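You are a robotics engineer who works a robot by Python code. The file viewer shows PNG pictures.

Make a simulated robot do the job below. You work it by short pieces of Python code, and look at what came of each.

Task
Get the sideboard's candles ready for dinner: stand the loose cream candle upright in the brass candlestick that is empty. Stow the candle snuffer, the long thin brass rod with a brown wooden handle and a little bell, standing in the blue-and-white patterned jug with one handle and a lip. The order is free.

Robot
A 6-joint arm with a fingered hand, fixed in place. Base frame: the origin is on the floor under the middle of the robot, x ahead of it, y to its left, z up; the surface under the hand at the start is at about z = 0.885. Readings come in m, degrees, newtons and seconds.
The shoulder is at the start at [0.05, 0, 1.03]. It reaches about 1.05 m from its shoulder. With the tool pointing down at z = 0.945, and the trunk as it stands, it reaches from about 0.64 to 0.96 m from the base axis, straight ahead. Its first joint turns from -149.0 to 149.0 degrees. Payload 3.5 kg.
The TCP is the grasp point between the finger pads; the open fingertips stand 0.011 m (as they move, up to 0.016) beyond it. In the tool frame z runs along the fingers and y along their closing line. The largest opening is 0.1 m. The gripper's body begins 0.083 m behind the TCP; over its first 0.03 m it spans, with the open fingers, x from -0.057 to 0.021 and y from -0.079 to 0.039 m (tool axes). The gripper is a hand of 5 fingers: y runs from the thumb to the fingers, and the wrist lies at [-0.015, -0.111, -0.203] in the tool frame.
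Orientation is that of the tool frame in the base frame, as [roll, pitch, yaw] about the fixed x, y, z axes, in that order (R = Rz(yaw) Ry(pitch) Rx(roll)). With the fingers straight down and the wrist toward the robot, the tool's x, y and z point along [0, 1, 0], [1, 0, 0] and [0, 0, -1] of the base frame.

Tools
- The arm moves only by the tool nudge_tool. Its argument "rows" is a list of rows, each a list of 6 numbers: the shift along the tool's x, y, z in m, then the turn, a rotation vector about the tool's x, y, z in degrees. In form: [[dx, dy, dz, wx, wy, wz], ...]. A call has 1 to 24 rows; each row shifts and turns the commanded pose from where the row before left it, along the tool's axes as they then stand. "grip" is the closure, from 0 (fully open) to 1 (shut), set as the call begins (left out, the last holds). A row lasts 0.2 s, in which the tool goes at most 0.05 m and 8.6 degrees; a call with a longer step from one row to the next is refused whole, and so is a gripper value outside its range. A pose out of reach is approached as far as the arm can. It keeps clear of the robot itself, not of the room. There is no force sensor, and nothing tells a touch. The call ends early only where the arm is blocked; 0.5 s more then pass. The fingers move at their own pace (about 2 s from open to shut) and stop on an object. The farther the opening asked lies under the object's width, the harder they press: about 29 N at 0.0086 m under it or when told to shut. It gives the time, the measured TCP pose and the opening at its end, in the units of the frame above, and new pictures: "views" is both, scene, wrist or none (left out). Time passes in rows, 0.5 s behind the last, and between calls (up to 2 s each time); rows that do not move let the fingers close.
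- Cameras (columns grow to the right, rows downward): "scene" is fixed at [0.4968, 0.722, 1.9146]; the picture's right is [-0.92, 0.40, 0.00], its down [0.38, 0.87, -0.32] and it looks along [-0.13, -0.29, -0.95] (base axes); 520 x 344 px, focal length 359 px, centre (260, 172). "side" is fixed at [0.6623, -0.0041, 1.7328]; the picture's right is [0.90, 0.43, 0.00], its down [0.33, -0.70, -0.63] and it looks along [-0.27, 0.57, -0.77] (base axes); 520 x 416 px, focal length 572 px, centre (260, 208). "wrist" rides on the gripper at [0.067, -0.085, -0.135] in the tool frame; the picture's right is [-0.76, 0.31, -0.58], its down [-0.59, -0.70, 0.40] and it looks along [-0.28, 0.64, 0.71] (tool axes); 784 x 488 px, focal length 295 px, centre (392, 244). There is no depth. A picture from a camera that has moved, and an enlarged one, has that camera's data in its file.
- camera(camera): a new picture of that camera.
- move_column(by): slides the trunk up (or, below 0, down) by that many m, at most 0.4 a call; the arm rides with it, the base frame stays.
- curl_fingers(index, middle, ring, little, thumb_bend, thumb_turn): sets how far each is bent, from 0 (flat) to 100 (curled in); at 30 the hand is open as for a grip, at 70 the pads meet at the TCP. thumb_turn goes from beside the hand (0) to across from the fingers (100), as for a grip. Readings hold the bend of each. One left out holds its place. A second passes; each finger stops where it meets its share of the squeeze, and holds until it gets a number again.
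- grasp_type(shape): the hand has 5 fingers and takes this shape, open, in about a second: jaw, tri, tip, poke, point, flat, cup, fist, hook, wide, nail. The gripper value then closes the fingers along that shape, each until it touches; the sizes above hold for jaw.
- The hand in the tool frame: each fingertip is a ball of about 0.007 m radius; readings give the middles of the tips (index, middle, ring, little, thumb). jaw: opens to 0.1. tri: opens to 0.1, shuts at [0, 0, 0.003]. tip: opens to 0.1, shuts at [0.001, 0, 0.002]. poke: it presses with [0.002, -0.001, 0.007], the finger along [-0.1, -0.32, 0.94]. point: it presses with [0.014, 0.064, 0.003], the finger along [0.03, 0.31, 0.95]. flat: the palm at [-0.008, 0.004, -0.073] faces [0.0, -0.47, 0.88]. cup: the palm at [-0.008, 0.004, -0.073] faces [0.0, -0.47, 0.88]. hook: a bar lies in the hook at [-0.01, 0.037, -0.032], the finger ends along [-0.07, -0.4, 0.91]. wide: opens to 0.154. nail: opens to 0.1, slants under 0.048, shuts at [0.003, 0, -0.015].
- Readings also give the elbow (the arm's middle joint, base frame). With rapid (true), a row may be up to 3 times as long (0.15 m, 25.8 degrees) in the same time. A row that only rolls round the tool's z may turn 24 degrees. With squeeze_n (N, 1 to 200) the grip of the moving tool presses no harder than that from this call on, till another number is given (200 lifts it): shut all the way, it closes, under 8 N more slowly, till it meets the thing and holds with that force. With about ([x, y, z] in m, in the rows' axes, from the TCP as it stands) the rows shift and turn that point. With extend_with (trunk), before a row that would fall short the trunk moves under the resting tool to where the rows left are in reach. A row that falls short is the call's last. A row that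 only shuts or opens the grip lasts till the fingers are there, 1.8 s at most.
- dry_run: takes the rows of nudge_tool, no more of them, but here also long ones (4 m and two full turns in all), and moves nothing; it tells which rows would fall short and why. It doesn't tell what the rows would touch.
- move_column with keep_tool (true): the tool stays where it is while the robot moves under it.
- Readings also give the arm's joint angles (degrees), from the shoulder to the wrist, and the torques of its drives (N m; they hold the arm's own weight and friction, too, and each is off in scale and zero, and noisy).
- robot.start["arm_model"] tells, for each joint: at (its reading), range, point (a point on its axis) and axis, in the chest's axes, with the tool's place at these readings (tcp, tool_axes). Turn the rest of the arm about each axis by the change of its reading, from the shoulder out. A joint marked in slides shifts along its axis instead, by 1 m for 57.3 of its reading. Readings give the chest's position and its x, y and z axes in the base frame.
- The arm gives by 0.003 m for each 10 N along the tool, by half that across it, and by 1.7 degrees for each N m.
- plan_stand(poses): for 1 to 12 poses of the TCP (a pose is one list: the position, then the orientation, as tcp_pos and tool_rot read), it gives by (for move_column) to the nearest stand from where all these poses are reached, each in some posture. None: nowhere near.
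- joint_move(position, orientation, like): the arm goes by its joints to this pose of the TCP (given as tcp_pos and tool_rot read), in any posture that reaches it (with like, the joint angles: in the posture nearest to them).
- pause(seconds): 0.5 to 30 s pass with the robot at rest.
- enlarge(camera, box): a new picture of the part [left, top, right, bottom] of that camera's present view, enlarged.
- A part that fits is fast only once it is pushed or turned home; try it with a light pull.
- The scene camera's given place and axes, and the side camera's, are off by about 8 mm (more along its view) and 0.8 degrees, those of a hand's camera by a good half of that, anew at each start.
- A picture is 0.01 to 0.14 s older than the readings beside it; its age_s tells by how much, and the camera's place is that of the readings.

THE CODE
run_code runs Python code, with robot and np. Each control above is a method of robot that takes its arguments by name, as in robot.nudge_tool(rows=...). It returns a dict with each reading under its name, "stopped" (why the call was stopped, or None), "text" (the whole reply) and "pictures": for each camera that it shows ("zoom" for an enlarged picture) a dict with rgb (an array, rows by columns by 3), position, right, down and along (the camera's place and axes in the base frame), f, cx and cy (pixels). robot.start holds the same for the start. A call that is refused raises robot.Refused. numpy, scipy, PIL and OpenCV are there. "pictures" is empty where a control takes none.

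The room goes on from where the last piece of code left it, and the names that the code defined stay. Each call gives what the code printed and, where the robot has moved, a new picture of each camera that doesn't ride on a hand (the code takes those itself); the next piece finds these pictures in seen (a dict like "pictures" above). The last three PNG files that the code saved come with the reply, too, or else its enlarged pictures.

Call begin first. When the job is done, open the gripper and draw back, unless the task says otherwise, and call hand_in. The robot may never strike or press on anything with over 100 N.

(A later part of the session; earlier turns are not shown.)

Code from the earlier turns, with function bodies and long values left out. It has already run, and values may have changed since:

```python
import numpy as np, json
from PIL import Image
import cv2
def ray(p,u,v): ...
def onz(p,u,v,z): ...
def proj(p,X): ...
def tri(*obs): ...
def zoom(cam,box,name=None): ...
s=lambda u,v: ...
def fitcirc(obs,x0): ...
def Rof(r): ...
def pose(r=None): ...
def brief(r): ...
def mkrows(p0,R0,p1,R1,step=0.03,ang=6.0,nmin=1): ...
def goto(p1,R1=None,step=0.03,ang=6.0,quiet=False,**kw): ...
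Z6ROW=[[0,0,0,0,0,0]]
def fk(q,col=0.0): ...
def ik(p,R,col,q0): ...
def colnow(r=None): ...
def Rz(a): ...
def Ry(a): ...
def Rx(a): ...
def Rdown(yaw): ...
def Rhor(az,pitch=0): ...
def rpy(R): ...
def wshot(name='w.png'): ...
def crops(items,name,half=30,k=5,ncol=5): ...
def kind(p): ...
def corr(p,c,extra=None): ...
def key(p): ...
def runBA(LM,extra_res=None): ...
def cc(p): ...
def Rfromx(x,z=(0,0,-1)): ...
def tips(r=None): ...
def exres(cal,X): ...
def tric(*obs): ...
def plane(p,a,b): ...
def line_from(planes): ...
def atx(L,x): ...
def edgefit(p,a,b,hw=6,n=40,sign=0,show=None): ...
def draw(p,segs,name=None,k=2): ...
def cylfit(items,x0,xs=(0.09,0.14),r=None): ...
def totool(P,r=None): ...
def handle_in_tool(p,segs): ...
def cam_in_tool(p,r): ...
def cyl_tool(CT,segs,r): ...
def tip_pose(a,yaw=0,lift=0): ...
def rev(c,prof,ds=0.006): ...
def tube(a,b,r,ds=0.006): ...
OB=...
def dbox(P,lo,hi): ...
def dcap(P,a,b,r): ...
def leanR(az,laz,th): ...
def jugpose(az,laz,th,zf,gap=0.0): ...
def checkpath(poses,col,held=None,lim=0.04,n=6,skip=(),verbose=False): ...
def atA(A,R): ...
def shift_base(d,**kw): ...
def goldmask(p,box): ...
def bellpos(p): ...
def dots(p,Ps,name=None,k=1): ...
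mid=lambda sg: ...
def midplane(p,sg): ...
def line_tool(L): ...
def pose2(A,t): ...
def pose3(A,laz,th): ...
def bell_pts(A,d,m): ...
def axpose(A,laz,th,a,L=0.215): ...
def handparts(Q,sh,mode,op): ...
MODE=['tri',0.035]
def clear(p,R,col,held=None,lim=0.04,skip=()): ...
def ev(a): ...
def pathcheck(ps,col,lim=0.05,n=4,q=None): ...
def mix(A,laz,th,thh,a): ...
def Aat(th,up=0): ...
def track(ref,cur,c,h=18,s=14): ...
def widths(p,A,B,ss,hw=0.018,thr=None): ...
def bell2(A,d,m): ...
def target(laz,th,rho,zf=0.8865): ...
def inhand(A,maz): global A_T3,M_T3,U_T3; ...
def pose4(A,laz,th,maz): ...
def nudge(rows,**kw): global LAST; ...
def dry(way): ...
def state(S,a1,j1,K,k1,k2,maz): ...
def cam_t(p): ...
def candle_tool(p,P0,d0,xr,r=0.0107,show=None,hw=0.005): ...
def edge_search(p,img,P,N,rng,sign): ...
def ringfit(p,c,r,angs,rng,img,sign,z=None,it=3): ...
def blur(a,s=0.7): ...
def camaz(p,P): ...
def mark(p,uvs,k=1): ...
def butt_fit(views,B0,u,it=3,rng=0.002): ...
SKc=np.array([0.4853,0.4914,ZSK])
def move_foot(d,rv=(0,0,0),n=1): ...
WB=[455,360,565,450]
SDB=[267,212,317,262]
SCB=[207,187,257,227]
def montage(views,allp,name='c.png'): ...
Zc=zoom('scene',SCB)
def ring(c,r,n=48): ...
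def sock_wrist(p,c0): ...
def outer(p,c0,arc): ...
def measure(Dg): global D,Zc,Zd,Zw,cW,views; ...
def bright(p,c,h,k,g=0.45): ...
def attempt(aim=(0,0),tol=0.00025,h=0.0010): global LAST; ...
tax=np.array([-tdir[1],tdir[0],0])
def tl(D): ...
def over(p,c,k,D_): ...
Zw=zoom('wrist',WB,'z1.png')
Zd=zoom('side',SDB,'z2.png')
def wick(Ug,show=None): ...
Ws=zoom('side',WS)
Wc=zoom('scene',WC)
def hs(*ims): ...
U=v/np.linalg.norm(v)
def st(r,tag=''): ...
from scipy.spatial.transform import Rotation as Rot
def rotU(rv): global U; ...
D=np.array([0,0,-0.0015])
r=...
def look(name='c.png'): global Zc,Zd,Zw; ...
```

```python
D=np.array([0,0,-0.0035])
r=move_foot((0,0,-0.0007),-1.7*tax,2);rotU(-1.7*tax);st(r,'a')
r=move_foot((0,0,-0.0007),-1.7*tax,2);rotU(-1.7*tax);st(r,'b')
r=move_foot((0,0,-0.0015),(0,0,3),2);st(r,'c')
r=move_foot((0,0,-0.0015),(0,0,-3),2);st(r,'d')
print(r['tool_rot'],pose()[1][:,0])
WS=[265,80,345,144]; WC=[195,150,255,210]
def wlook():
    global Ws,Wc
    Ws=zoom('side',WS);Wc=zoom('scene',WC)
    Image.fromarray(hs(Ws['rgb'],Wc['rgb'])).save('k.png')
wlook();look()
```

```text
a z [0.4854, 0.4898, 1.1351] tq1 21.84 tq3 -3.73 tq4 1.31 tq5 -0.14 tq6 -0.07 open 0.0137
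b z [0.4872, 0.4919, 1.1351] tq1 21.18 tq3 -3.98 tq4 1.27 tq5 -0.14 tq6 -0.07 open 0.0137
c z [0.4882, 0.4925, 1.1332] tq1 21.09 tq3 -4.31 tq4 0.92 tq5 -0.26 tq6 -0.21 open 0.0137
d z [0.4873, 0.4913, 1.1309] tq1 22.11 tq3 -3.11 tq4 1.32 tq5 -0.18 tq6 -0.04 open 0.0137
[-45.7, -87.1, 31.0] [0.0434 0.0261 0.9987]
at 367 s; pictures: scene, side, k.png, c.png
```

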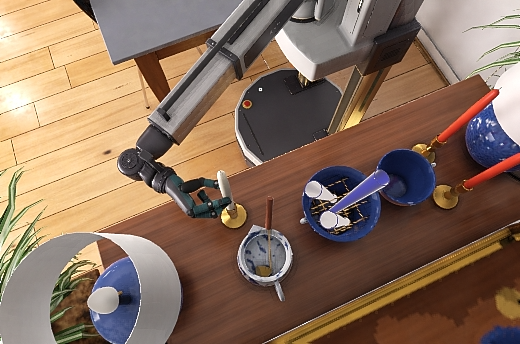

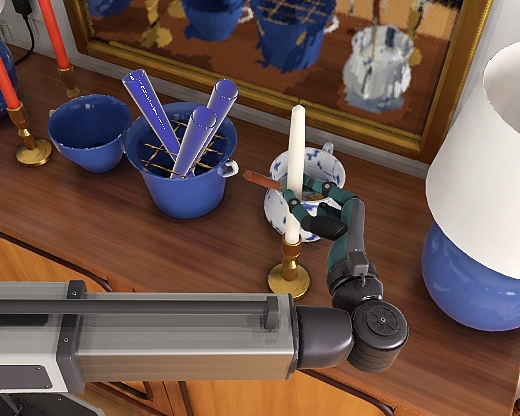

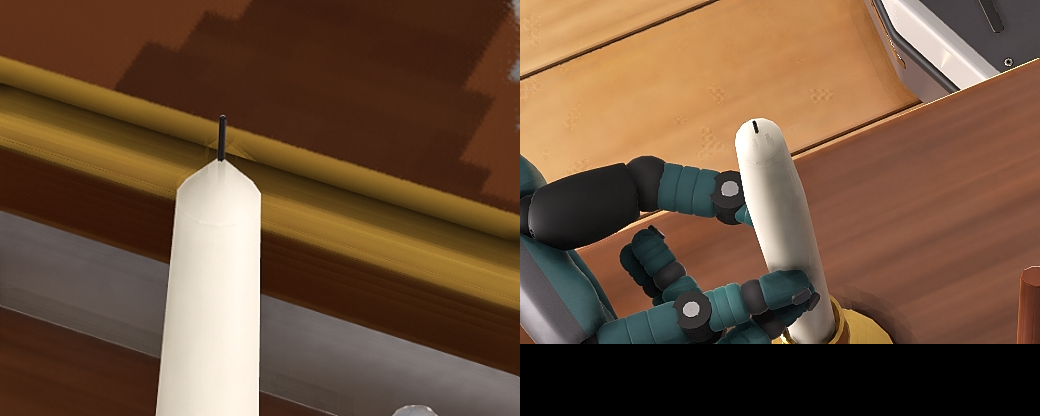

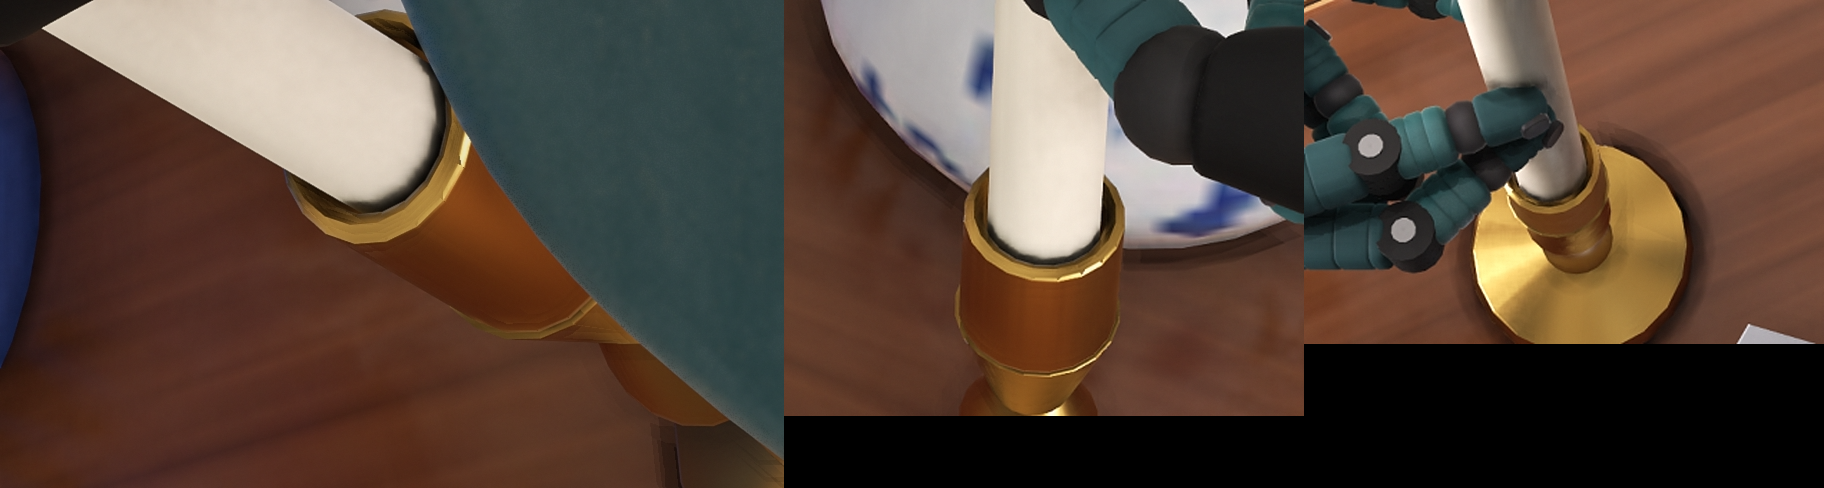

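```python
w=tric((Ws,221,160),(Wc,757-520,132));print(w,w[0]-SKc)
off=(w[0]-SKc)[:2]
corr_=-np.array([*off,0])*0.115/0.265
print(corr_)
if np.linalg.norm(corr_)<0.004:
    r=move_foot(corr_+np.array([0,0,-0.001]));st(r,'c')
    for k in range(5):
        r=move_foot((0,0,-0.002));st(r,k)
        if r['joint torques'][4]<0.5: break
wlook();look()
```

```text
(array([0.4806, 0.4936, 1.2798]), [0.0004, 0.0004]) [-0.0047  0.0022  0.2648]
[ 0.002 -0.001 -0.   ]
c z [0.491, 0.4911, 1.1309] tq1 21.63 tq3 -4.16 tq4 1.32 tq5 -0.22 tq6 -0.11 open 0.0137
0 z [0.4882, 0.4908, 1.1267] tq1 21.29 tq3 -4.24 tq4 1.29 tq5 -0.16 tq6 -0.14 open 0.0137
1 z [0.4903, 0.4908, 1.1265] tq1 21.44 tq3 -3.62 tq4 1.29 tq5 -0.16 tq6 -0.13 open 0.0137
2 z [0.489, 0.4913, 1.1251] tq1 21.35 tq3 -3.59 tq4 1.32 tq5 -0.21 tq6 -0.12 open 0.0137
3 z [0.4909, 0.491, 1.122] tq1 21.51 tq3 -4.48 tq4 1.32 tq5 -0.15 tq6 -0.09 open 0.0137
4 z [0.492, 0.4898, 1.1205] tq1 21.17 tq3 -3.93 tq4 1.32 tq5 -0.19 tq6 -0.14 open 0.0137
at 371 s; pictures: scene, side, k.png, c.png
```

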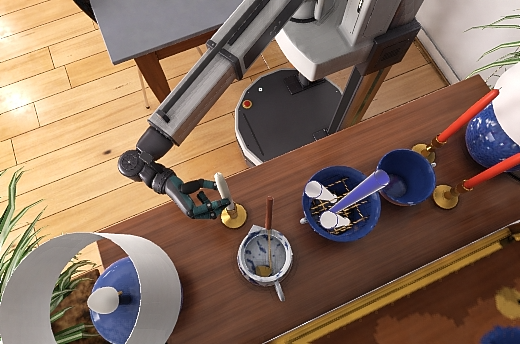

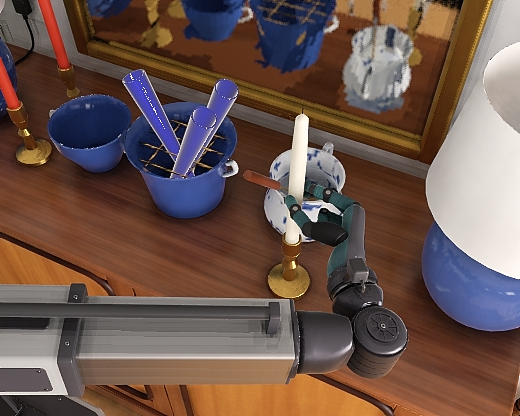

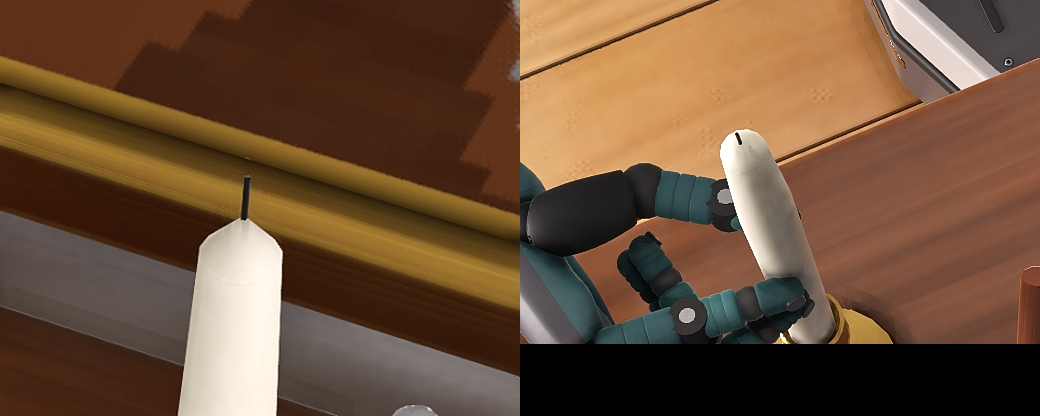

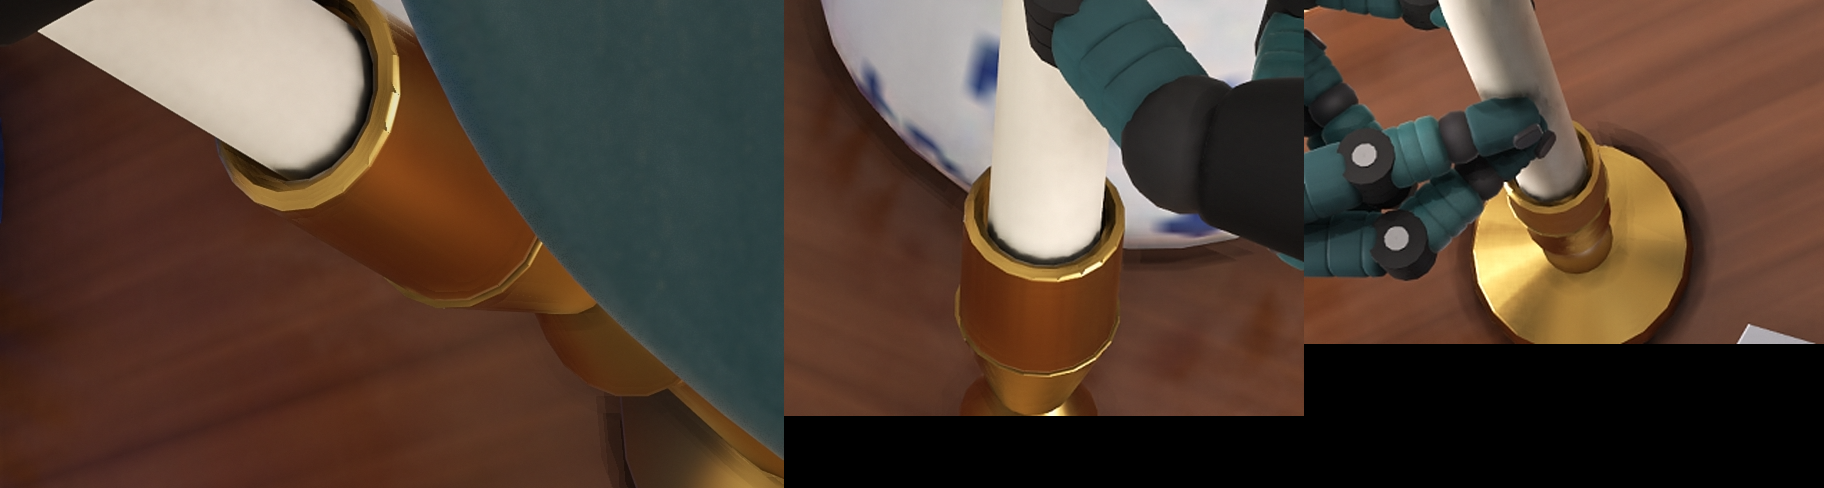

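```python
w=tric((Ws,245,219),(Wc,741-520,144));print(w,w[0]-SKc)
for k in range(9):
    r=move_foot((0,0,-0.0015));st(r,k)
    if r['joint torques'][4]<0.6: break
wlook();look()
```

```text
(array([0.4868, 0.4917, 1.2693]), [0.0003, 0.0003]) [0.0015 0.0003 0.2543]
0 z [0.4907, 0.4906, 1.1188] tq1 21.21 tq3 -3.8 tq4 1.3 tq5 -0.19 tq6 -0.13 open 0.0137
1 z [0.4912, 0.4911, 1.1181] tq1 21.21 tq3 -4.15 tq4 1.31 tq5 -0.19 tq6 -0.13 open 0.0137
2 z [0.4914, 0.4913, 1.116] tq1 21.29 tq3 -4.85 tq4 1.33 tq5 -0.17 tq6 -0.14 open 0.0137
3 z [0.49, 0.4915, 1.1135] tq1 20.92 tq3 -4.62 tq4 1.32 tq5 -0.12 tq6 -0.15 open 0.0144
4 z [0.4893, 0.4905, 1.1134] tq1 20.18 tq3 -3.96 tq4 1.05 tq5 -0.16 tq6 -0.18 open 0.0151
5 z [0.4905, 0.4913, 1.1118] tq1 18.99 tq3 -3.52 tq4 0.62 tq5 0.03 tq6 -0.22 open 0.0151
6 z [0.49, 0.4919, 1.1116] tq1 16.65 tq3 -3.27 tq4 -0.09 tq5 0.0 tq6 -0.36 open 0.015
at 374 s; pictures: scene, side, k.png, c.png
```

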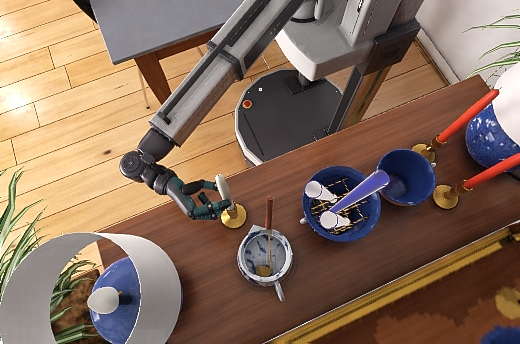

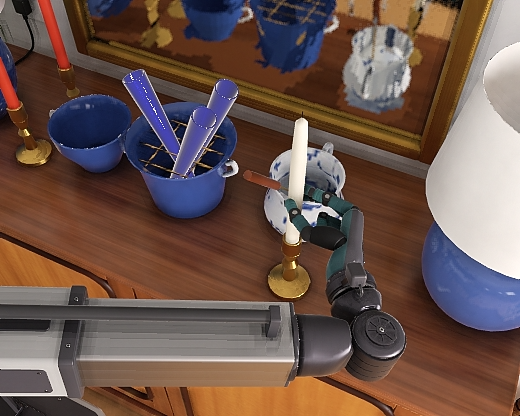

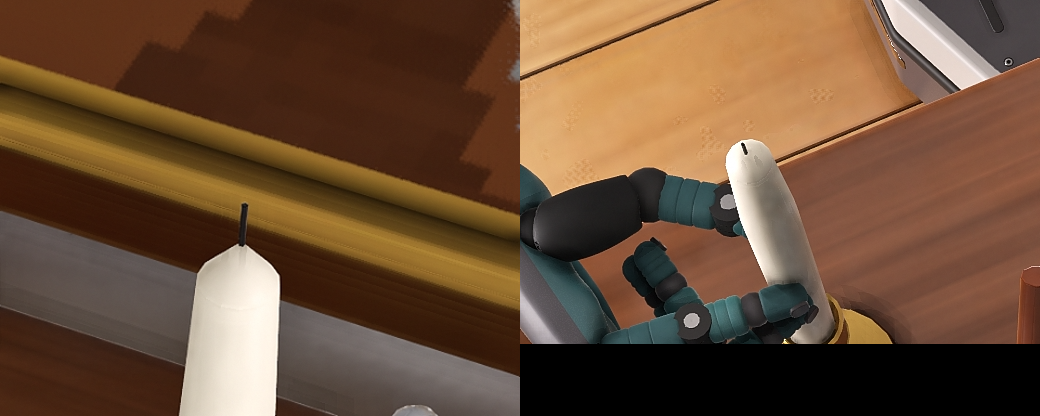

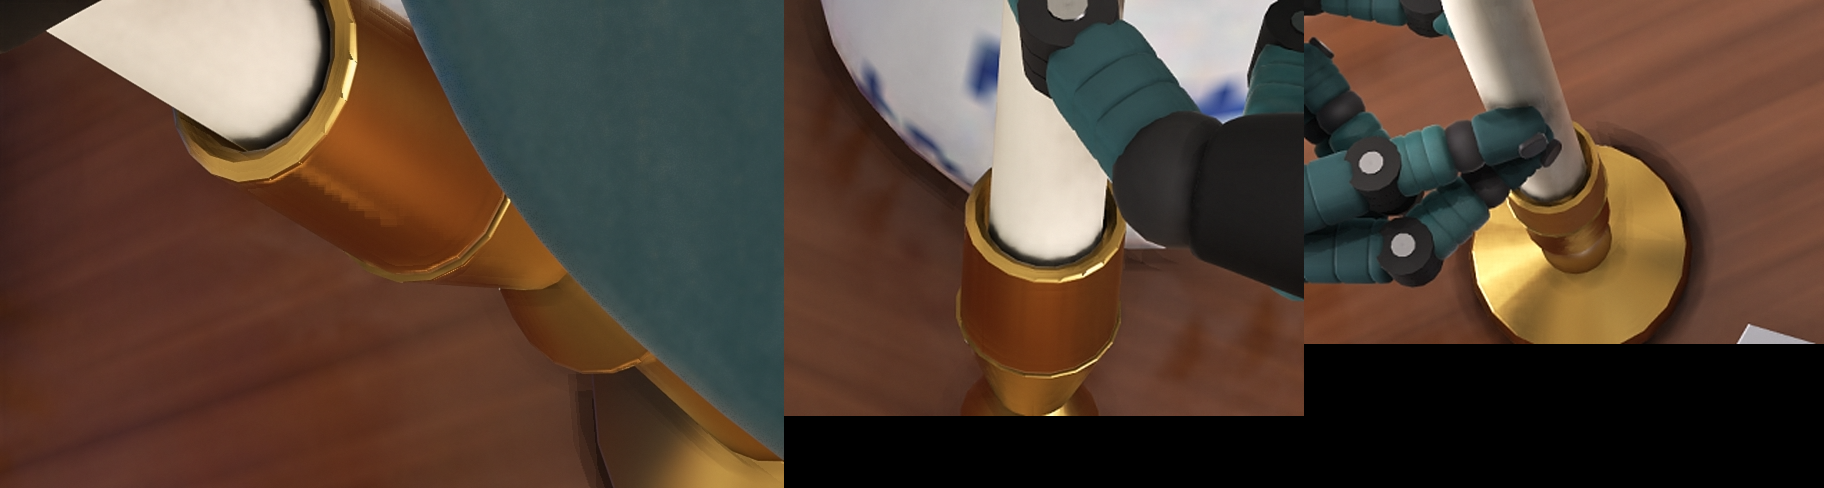

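```python
w=tric((Ws,242,244),(Wc,746-520,154));print(w,w[0]-SKc)
r=move_foot((0,0,0.002));st(r,'unload')
print(r['fingertips'],r['bend'])
r=nudge([Z6ROW]*4,grip=0.78);st(r,0.78);print(r['fingertips'],r['bend'])
r=nudge([Z6ROW]*4,grip=0.62);st(r,0.62);print(r['fingertips'],r['bend'])
wlook();look()
```

```text
(array([0.4863, 0.4929, 1.2619]), [0.0004, 0.0004]) [0.001  0.0015 0.2469]
unload z [0.49, 0.4922, 1.112] tq1 19.4 tq3 -4.3 tq4 0.5 tq5 -0.17 tq6 -0.21 open 0.014
[[0.0098, 0.0146, 0.0039], [-0.0086, 0.0147, 0.0049], [-0.0225, -0.0199, -0.0549], [-0.0323, -0.0168, -0.0632], [0.0024, -0.0156, 0.0023]] [63.0, 63.0, 100.0, 100.0, 64.0, 100.0]
Traceback (most recent call last):
  File "code122", line 4, in <module>
    r=nudge([Z6ROW]*4,grip=0.78);st(r,0.78);print(r['fingertips'],r['bend'])
  File "code78", line 5, in nudge
    r=robot.nudge_tool(rows=rows[i:i+24],**kw); LAST=r
Refused: a row must be a list of 6 entries
at 375 s; pictures: scene, side
```

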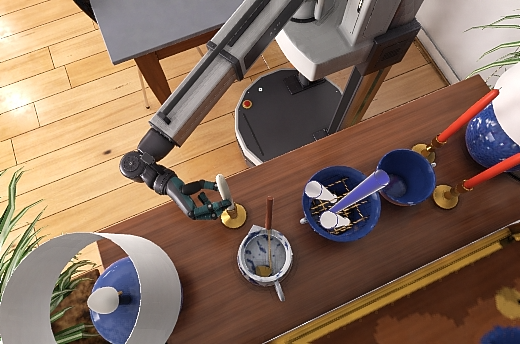

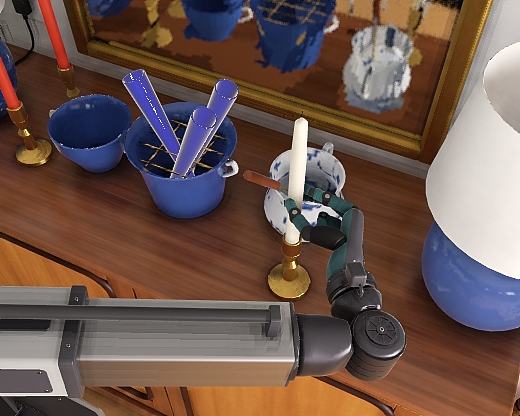

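```python
ZR=[0.,0.,0.,0.,0.,0.]
r=move_foot((0,0,0.0012));st(r,'unload')
r=nudge([ZR]*4,grip=0.78);st(r,0.78);print(r['fingertips'],r['bend'])
r=nudge([ZR]*4,grip=0.62);st(r,0.62);print(r['fingertips'],r['bend'])
wlook();look()
```

```text
unload z [0.4917, 0.49, 1.1125] tq1 21.21 tq3 -4.45 tq4 1.12 tq5 -0.14 tq6 -0.09 open 0.0137
0.78 z [0.4913, 0.4912, 1.1123] tq1 21.24 tq3 -4.01 tq4 1.23 tq5 -0.18 tq6 -0.15 open 0.0226
[[0.0085, 0.0183, 0.0048], [-0.0089, 0.0172, 0.0031], [-0.0241, -0.0169, -0.0418], [-0.033, -0.0163, -0.051], [0.0005, -0.0192, 0.0032]] [60.0, 62.0, 94.0, 97.0, 61.0, 100.0]
0.62 z [0.4913, 0.4912, 1.1123] tq1 21.21 tq3 -4.07 tq4 1.22 tq5 -0.17 tq6 -0.14 open 0.0368
[[0.009, 0.0263, 0.0043], [-0.0089, 0.0256, 0.0025], [-0.0241, -0.0165, -0.0409], [-0.0334, -0.0161, -0.0492], [-0.0008, -0.0272, 0.003]] [54.0, 55.0, 93.0, 96.0, 55.0, 100.0]
at 379 s; pictures: scene, side, k.png, c.png
```

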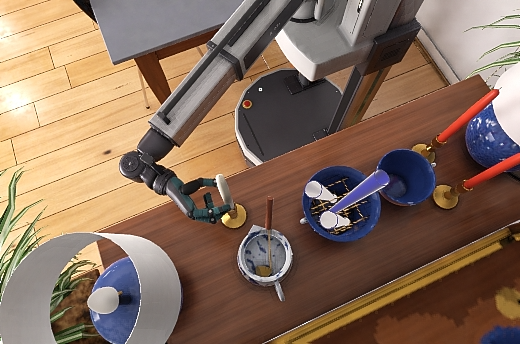

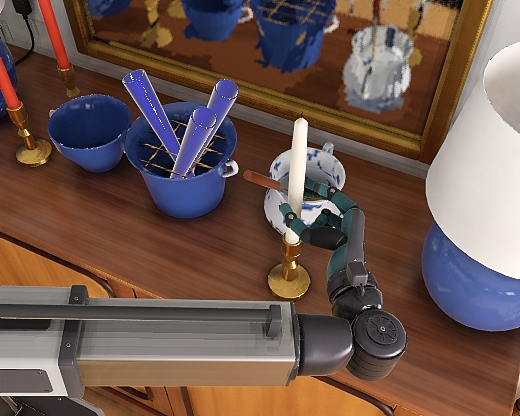

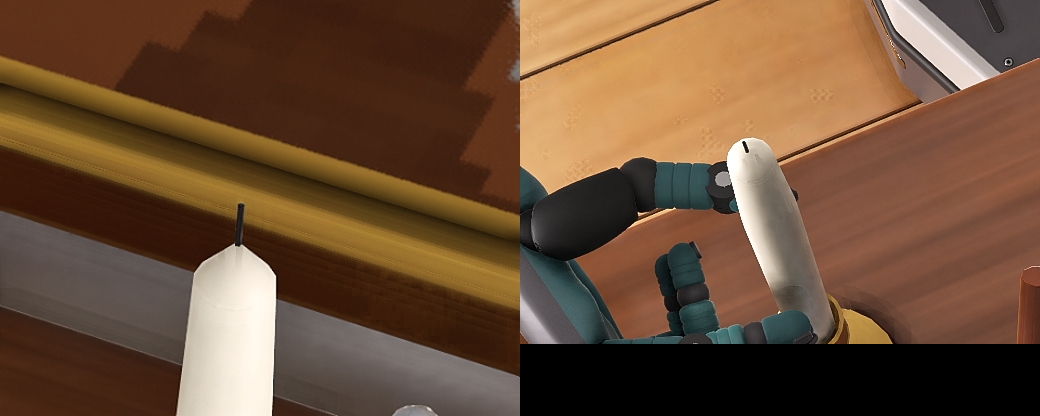

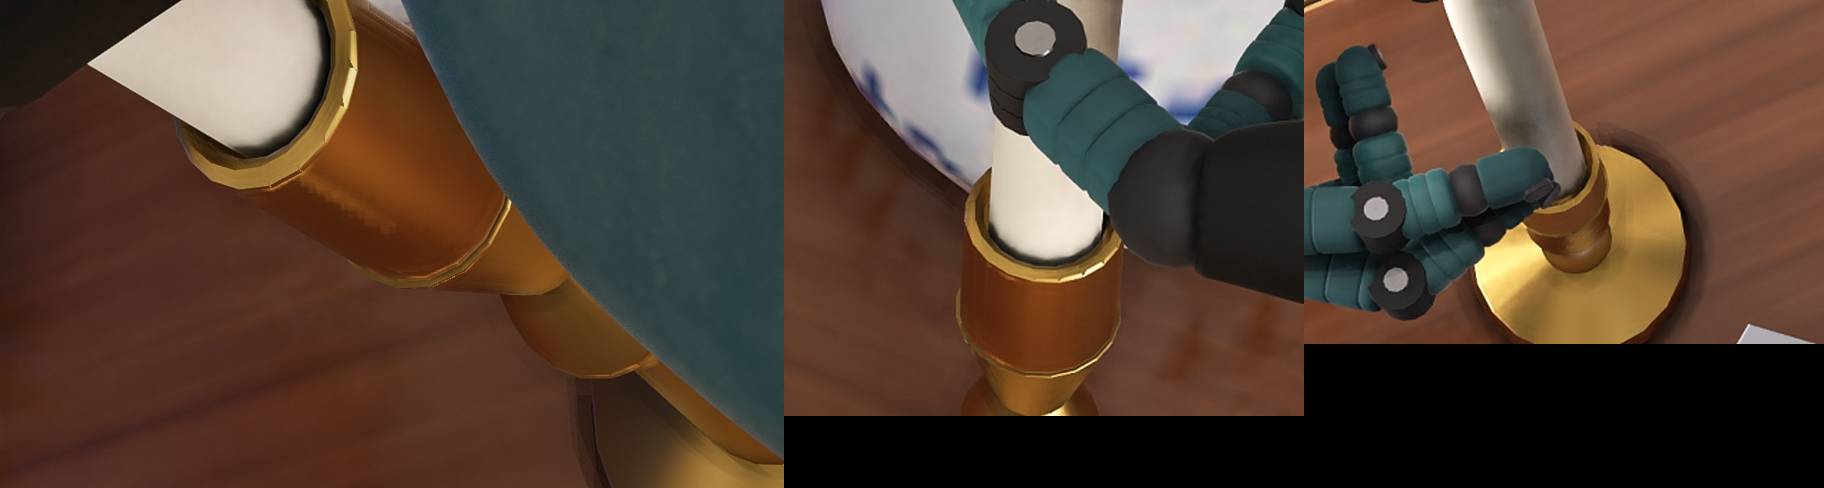

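```python
print(OB if len(str(OB))<2500 else str(OB)[:2500]);print(MODE)
p,R=pose();print(p,R)
```

```text
{'jug': array([[0.5115, 0.6364, 0.8865],
       [0.5114, 0.6404, 0.8865],
       [0.511 , 0.6444, 0.8865],
       ...,
       [0.4525, 0.7308, 0.9297],
       [0.4535, 0.7308, 0.9297],
       [0.45  , 0.5577, 1.005 ]], shape=(3610, 3)), 'stick': array([[0.5253, 0.491 , 0.8865],
       [0.5252, 0.494 , 0.8865],
       [0.5248, 0.497 , 0.8865],
       ...,
       [0.4988, 0.4823, 1.0142],
       [0.5002, 0.4851, 1.0142],
       [0.501 , 0.488 , 1.0142]], shape=(1897, 3)), 'fluteA': array([[0.2209, 0.6   , 0.9496],
       [0.2205, 0.6009, 0.95  ],
       [0.2196, 0.6008, 0.9504],
       ...,
       [0.2994, 0.5618, 1.1362],
       [0.2998, 0.561 , 1.1358],
       [0.3007, 0.561 , 1.1354]], shape=(989, 3)), 'fluteB': array([[0.2209, 0.6   , 0.9496],
       [0.2204, 0.6008, 0.9496],
       [0.2195, 0.6009, 0.95  ],
       ...,
       [0.2998, 0.6381, 1.1349],
       [0.3003, 0.6372, 1.1349],
       [0.3012, 0.6372, 1.1345]], shape=(989, 3)), 'fluteC': array([[0.2409, 0.6   , 0.9505],
       [0.2404, 0.6009, 0.9502],
       [0.2396, 0.6009, 0.9498],
       ...,
       [0.1451, 0.5995, 1.1353],
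       [0.1456, 0.5987, 1.1355],
       [0.1464, 0.5987, 1.136 ]], shape=(989, 3)), 'bowl': array([[0.295 , 0.601 , 0.8865],
       [0.2947, 0.607 , 0.8865],
       [0.294 , 0.613 , 0.8865],
       ...,
       [0.355 , 0.6   , 1.011 ],
       [0.355 , 0.5991, 1.0105],
       [0.355 , 0.5991, 1.0095]], shape=(2332, 3)), 'lamp': array([[0.839 , 0.61  , 0.8865],
       [0.8387, 0.6161, 0.8865],
       [0.8378, 0.6221, 0.8865],
       ...,
       [0.8148, 0.5923, 1.08  ],
       [0.8171, 0.5979, 1.08  ],
       [0.8185, 0.6039, 1.08  ]], shape=(3831, 3)), 'shade': array([[0.917 , 0.61  , 1.125 ],
       [0.9169, 0.616 , 1.125 ],
       [0.9165, 0.622 , 1.125 ],
       ...,
       [0.8926, 0.592 , 1.315 ],
       [0.8934, 0.598 , 1.315 ],
       [0.8938, 0.604 , 1.315 ]], shape=(4222, 3)), 'wall': array([[0.1  , 0.815, 0.95 ],
       [0.1  , 0.815, 0.96 ],
       [0.1  , 0.815, 0.97 ],
       ...,
       [0.89 , 0.815, 1.47 ],
       [0.89 , 0.815, 1.48 ],
       [0.89 , 0.815, 1.49 ]], shape=(4400, 3)), 'table': array([[-0.1   ,  0.375 ,  0.8865],
       [-0.1   ,  0.385 ,  0.8865],
       [-0.1   ,  0.395 ,  0.8865],
       ...,
       [ 0.86  ,  0.815 ,  0.8865],
       [ 0.86  ,  0.825 ,  0.8865],
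       [ 0.86  ,  0.835 ,  0.8865]], shape=(4559, 3)), 'snuf': array([[0.4192, 0.592 , 1.0003],
       [0.4186, 0.5928, 1.0007],
       [0.4176, 0.5929, 1.0004],
       ...,
     
['tri', 0.018]
[0.4913 0.4912 1.1123] [[ 0.0429  0.253  -0.9665]
 [ 0.0268  0.9668  0.2542]
 [ 0.9987 -0.0368  0.0347]]
at 379 s; pictures: none, as the robot has not moved
```

```python
OB['candle']=np.array([[SKc[0]+0.011*np.cos(a),SKc[1]+0.011*np.sin(a),z] for a in np.linspace(0,2*np.pi,16,endpoint=False) for z in np.arange(1.015,1.275,0.005)])
MODE[1]=0.065
p,R=pose()
w1=p-0.06*R[:,2]
w2=w1+np.array([0.0,-0.09,0.03])
w3=w2+np.array([-0.02,-0.10,0.0])
for way in ([(w1,R)],[(w1,R),(w2,R)],[(w1,R),(w2,R),(w3,R)]):
    checkpath(way,colnow(),None,0.08)
dry([(w1,R),(w2,R),(w3,R)]);
```

```text
qmin [ -28.    82.8    0.    12.9   88.7 -102.9   -4.4] qmax [ -25.4   83.     0.    15.1   89.  -100.3   -4.2]
{'fing-stick': 44, 'fing-shade': 44, 'palm-shade': 22, 'fing-candle': 18, 'thumb-candle': 18, 'fore-candle': 78, 'fore-shade': 67, 'palm-lamp': 70}
qmin [ -28.    82.8    0.    12.9   88.6 -109.5   -4.4] qmax [ -18.7   85.1    0.    15.1   89.  -100.3   -2.2]
{'fing-stick': 44, 'fing-shade': 44, 'palm-shade': 22, 'fing-candle': 18, 'thumb-candle': 18, 'fore-candle': 78, 'fore-shade': 67, 'palm-lamp': 70}
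qmin [ -28.    82.8    0.    10.4   87.7 -117.2   -4.4] qmax [ -11.    85.1    0.    15.1   89.  -100.3   -2.2]
{'fing-stick': 44, 'fing-shade': 44, 'palm-shade': 22, 'fing-candle': 18, 'thumb-candle': 18, 'fore-candle': 78, 'fore-shade': 67, 'palm-lamp': 70}
5 would fall short: row 5 (row 5: joint 5 at its end (1 is at the shoulder); short by 0.018 m and 1.0 degrees; the last pose is in reach with the trunk moved by -0.3 m; with extend_with the robot looks for a place from which the rows are in reach)
at 379 s; pictures: scene, side
```

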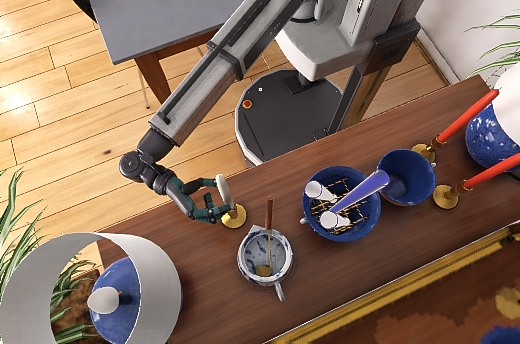

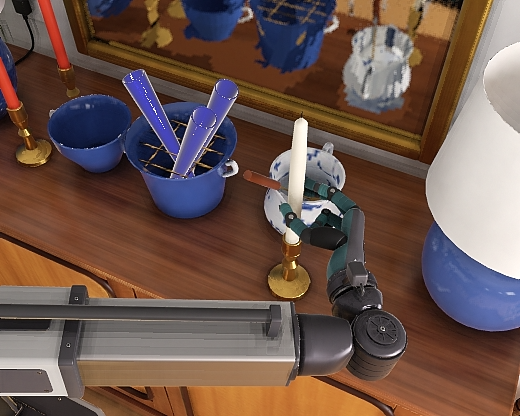

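```python
MODE[1]=0.055
w1=p-0.035*R[:,2]
w2=w1-0.012*R[:,2]+np.array([0.0,-0.06,0.0])
R2=Rot.from_euler('z',-8,degrees=True).as_matrix()@R
R3=Rot.from_euler('z',-28,degrees=True).as_matrix()@R
w3=np.array([0.55,0.27,1.14])
way=[(w1,R),(w2,R2),(w3,R3)]
checkpath(way,colnow(),None,0.08)
checkpath(way[:1],colnow(),None,0.08)
dry(way);
```

```text
qmin [ -28.2   82.4    0.     5.6   88.9 -101.6   -4.8] qmax [ -5.   84.    0.   14.   89.8 -95.3  -3.2]
{'fing-stick': 43, 'fing-shade': 59, 'palm-shade': 33, 'fing-candle': 14, 'thumb-candle': 12, 'fore-candle': 75, 'fore-shade': 75}
qmin [ -28.2   82.7    0.    12.7   88.9 -101.6   -4.4] qmax [ -26.6   82.9    0.    14.    89.  -100.    -4.3]
{'fing-stick': 43, 'fing-shade': 59, 'palm-shade': 33, 'fing-candle': 14, 'thumb-candle': 12, 'fore-candle': 75, 'fore-shade': 75}
4 every row is in reach
at 379 s; pictures: scene, side
```

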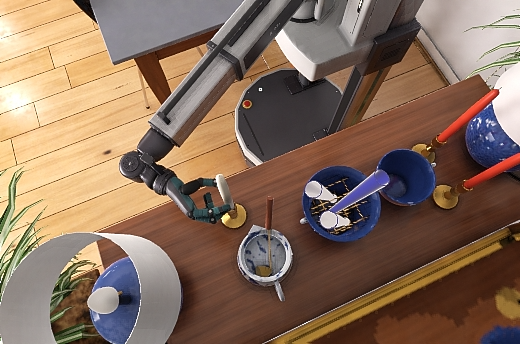

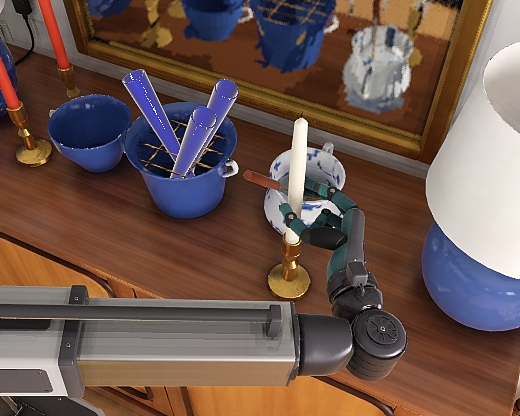

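```python
r=nudge([ZR]*3,grip=0.45);st(r,0.45)
r=goto(p-0.04*R[:,2],R,step=0.008)
wshot('w.png')
```

```text
0.45 z [0.4913, 0.4912, 1.1123] tq1 21.16 tq3 -4.35 tq4 1.21 tq5 -0.16 tq6 -0.16 open 0.0568
t 381.4 pos [0.5288, 0.4806, 1.1108] rot [-46.7, -87.1, 32.0] open 0.0568 q [-26.3, 82.9, 0.0, 14.2, 89.0, -101.8, -4.3] trunk [-0.678, 0.032] stopped None
at 381 s; pictures: scene, side, w.png
```

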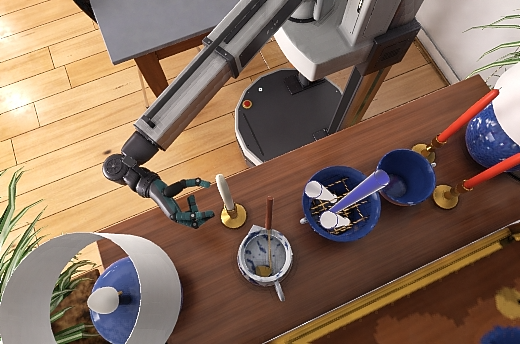

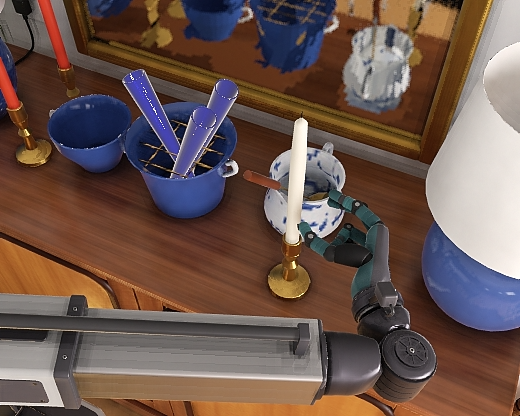

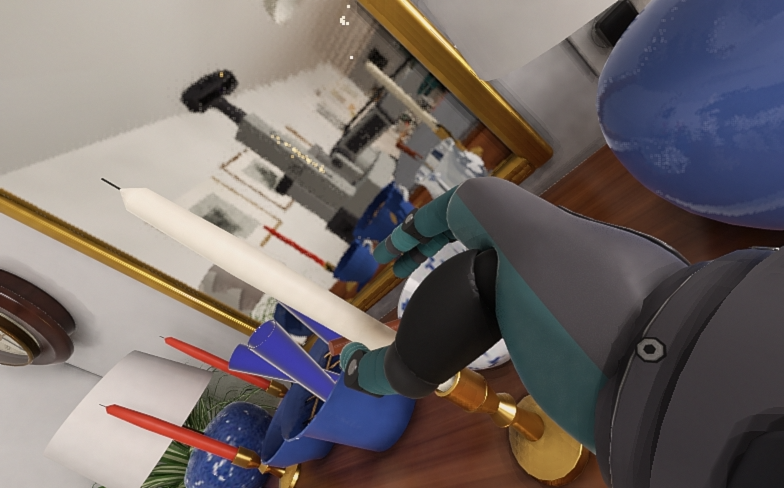

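```python
r=goto(w2,R2,step=0.015,ang=3)
r=goto(w3,R3,step=0.025,ang=4)
r=nudge([ZR]*4,grip=0.0);brief(r)
wshot('w.png')
wlook()
```

```text
t 383.7 pos [0.5378, 0.4211, 1.1105] rot [-46.8, -86.8, 23.9] open 0.0568 q [-20.6, 82.4, 0.0, 11.4, 89.2, -99.4, -4.5] trunk [-0.678, 0.032] stopped None
t 385.6 pos [0.5489, 0.2689, 1.14] rot [-43.2, -87.3, 0.6] open 0.0568 q [-4.8, 83.9, 0.0, 5.6, 89.9, -95.6, -3.3] trunk [-0.678, 0.032] stopped None
t 387.3 pos [0.5491, 0.2691, 1.1398] rot [-44.7, -87.3, 2.1] open 0.0997 q [-4.8, 83.9, 0.0, 5.6, 89.8, -95.5, -3.4] trunk [-0.678, 0.032] stopped None
at 387 s; pictures: scene, side, w.png, k.png
```

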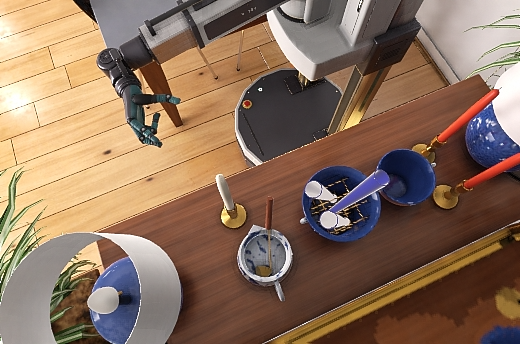

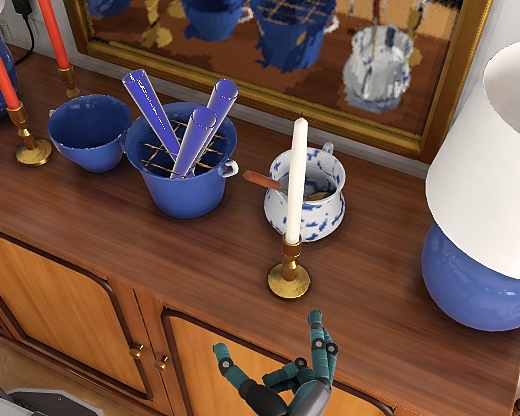

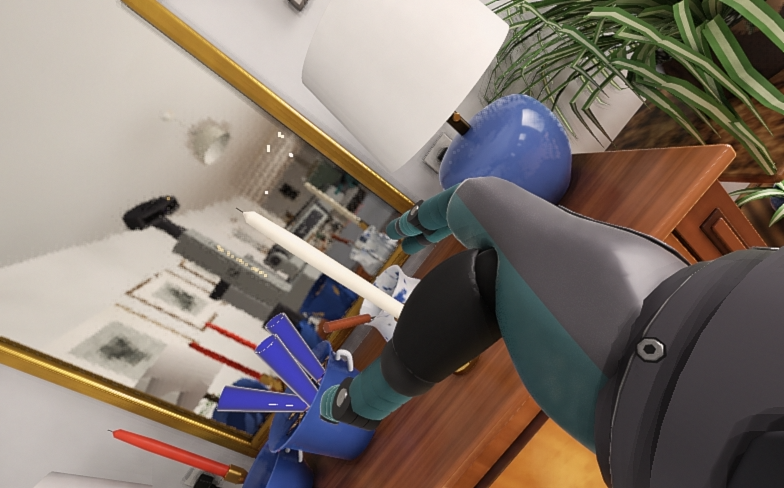

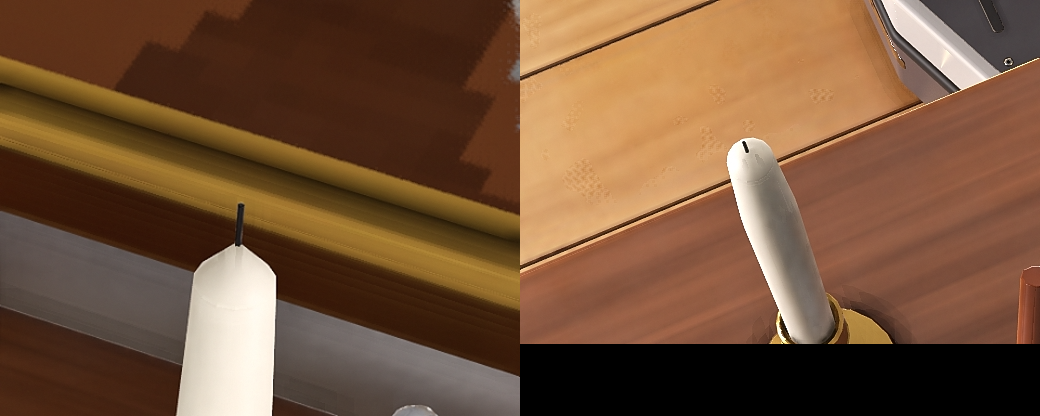

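```python
w=tric((Ws,239,245),(Wc,747-520,152));v=w[0]-SKc;print(w,v,'lean deg',np.degrees(np.arctan2(np.hypot(*v[:2]),0.272)))
A1=zoom('scene',[205,165,305,305]);B1=zoom('side',[230,100,360,305])
r=robot.pause(seconds=20)
A2=zoom('scene',[205,165,305,305]);B2=zoom('side',[230,100,360,305])
for a,b in((A1,A2),(B1,B2)):
    d=np.abs(cv2.GaussianBlur(a['rgb'].astype(np.float32),(0,0),1.5)-cv2.GaussianBlur(b['rgb'].astype(np.float32),(0,0),1.5)).max(2);print(d.max(),(d>20).sum())
up=lambda a,k:cv2.resize(a,None,fx=k,fy=k,interpolation=cv2.INTER_CUBIC)
Image.fromarray(up(hs(A2['rgb'],B2['rgb']),1.6)).save('z.png')
g=lambda x:x['rgb'] if isinstance(x,dict) else x
sc=robot.camera(camera='scene')['pictures']['scene']['rgb'];sd=robot.camera(camera='side')['pictures']['side']['rgb']
s0=robot.start['pictures']['scene']['rgb'];d0=robot.start['pictures']['side']['rgb']
df=lambda a,b:np.clip(np.abs(a.astype(int)-b.astype(int))*3,0,255).astype(np.uint8)
Image.fromarray(np.vstack([np.hstack([s0,sc,df(s0,sc)]),np.hstack([d0,sd,df(d0,sd)])])).save('cmp.png')
```

```text
(array([0.4858, 0.4924, 1.2619]), [0.0004, 0.0004]) [0.0005 0.001  0.2469] lean deg 0.23550833876000404
1.5619354 0
1.7410736 0
at 407 s; pictures: scene, side, z.png, cmp.png
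```

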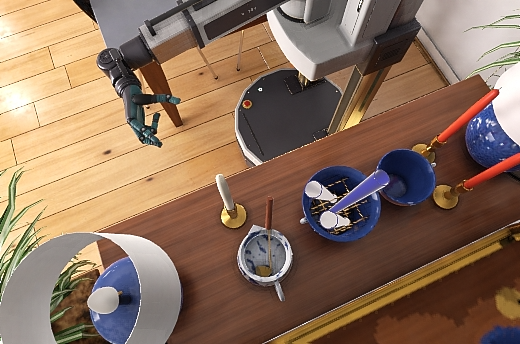

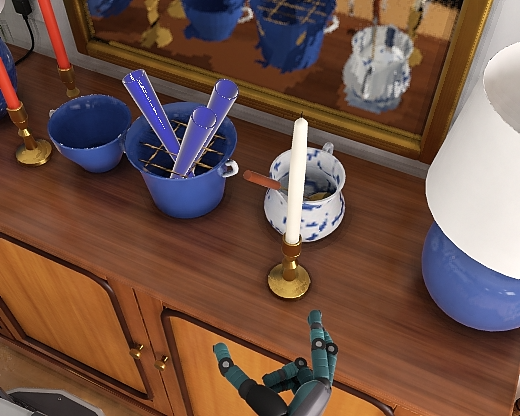

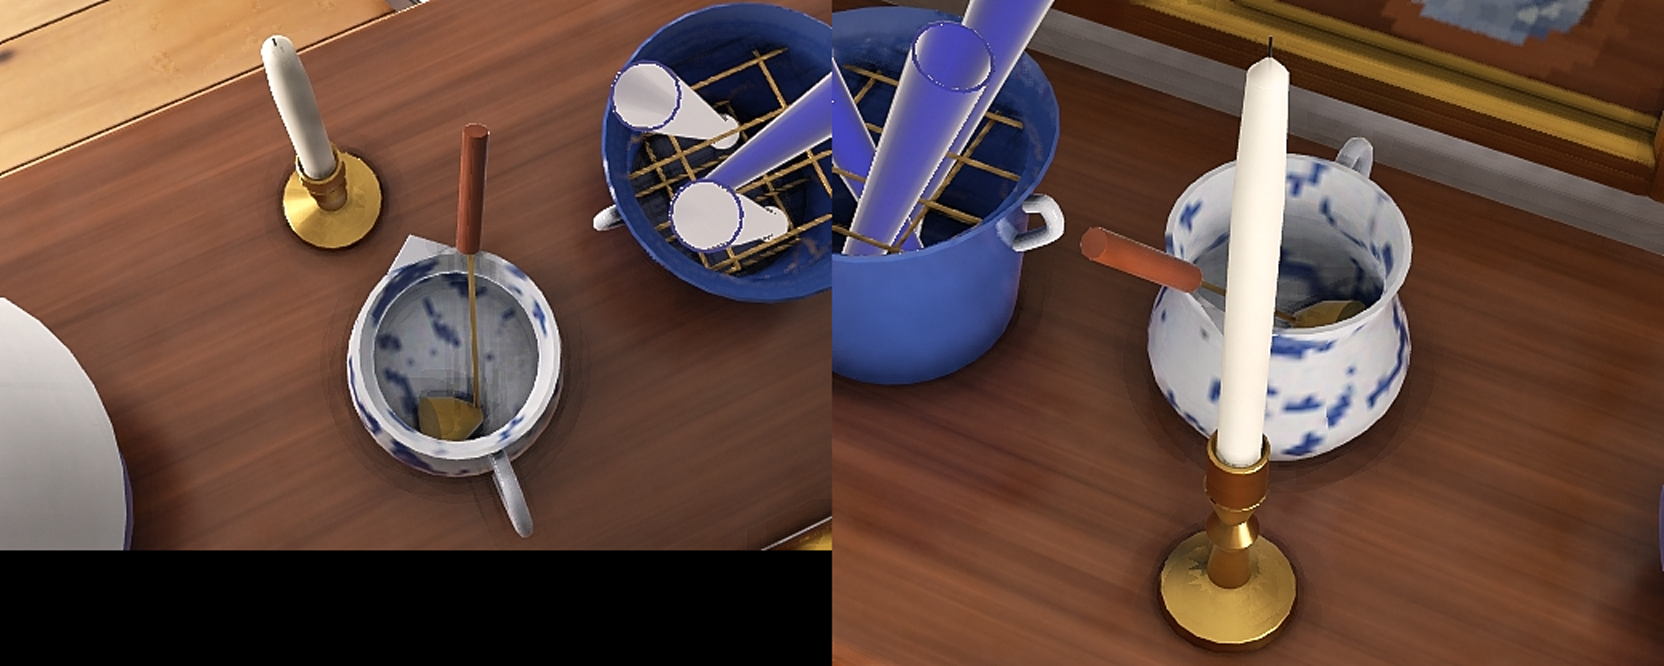

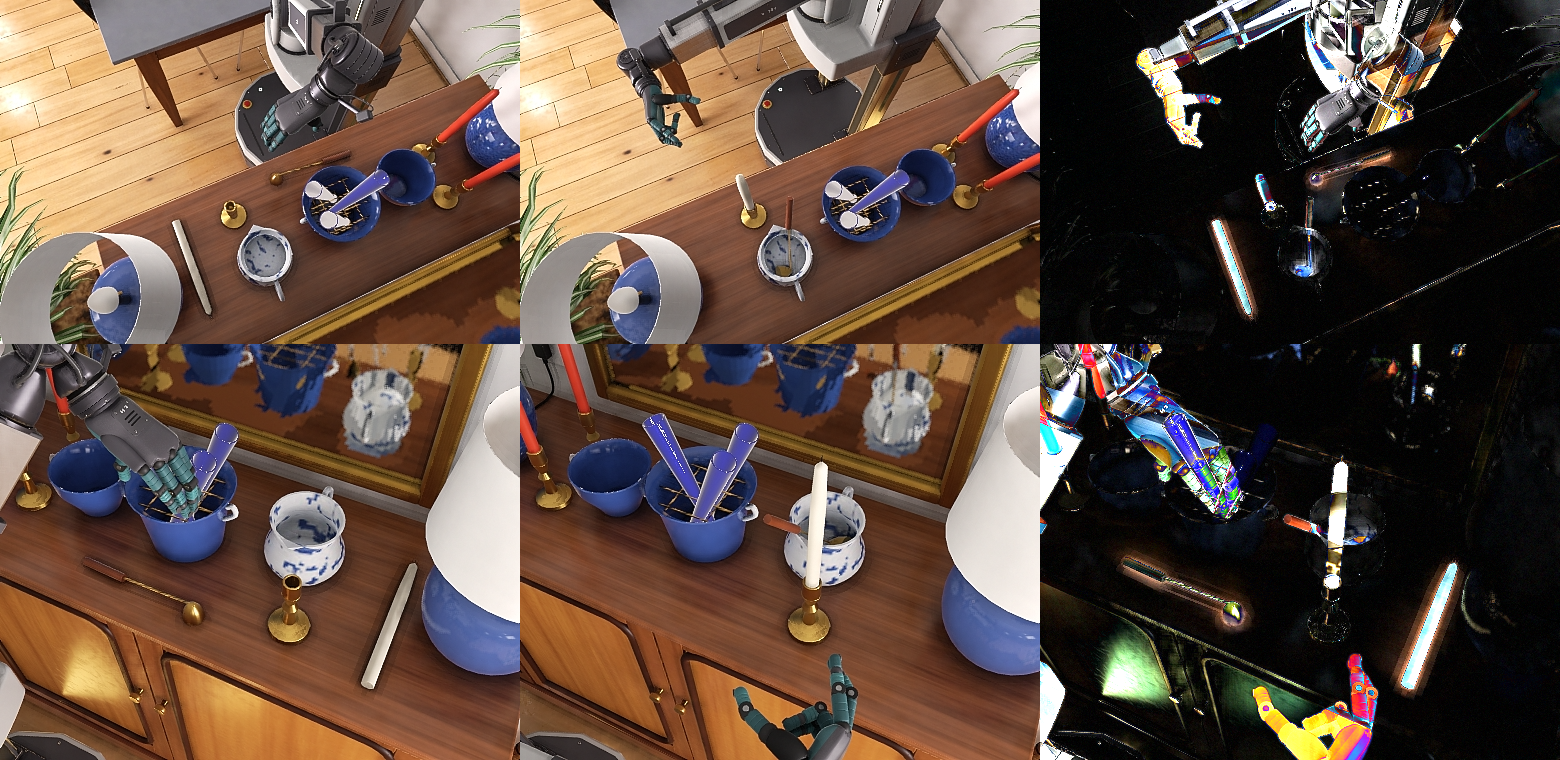

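Request:
hand_in()

```text
Handed in.
```

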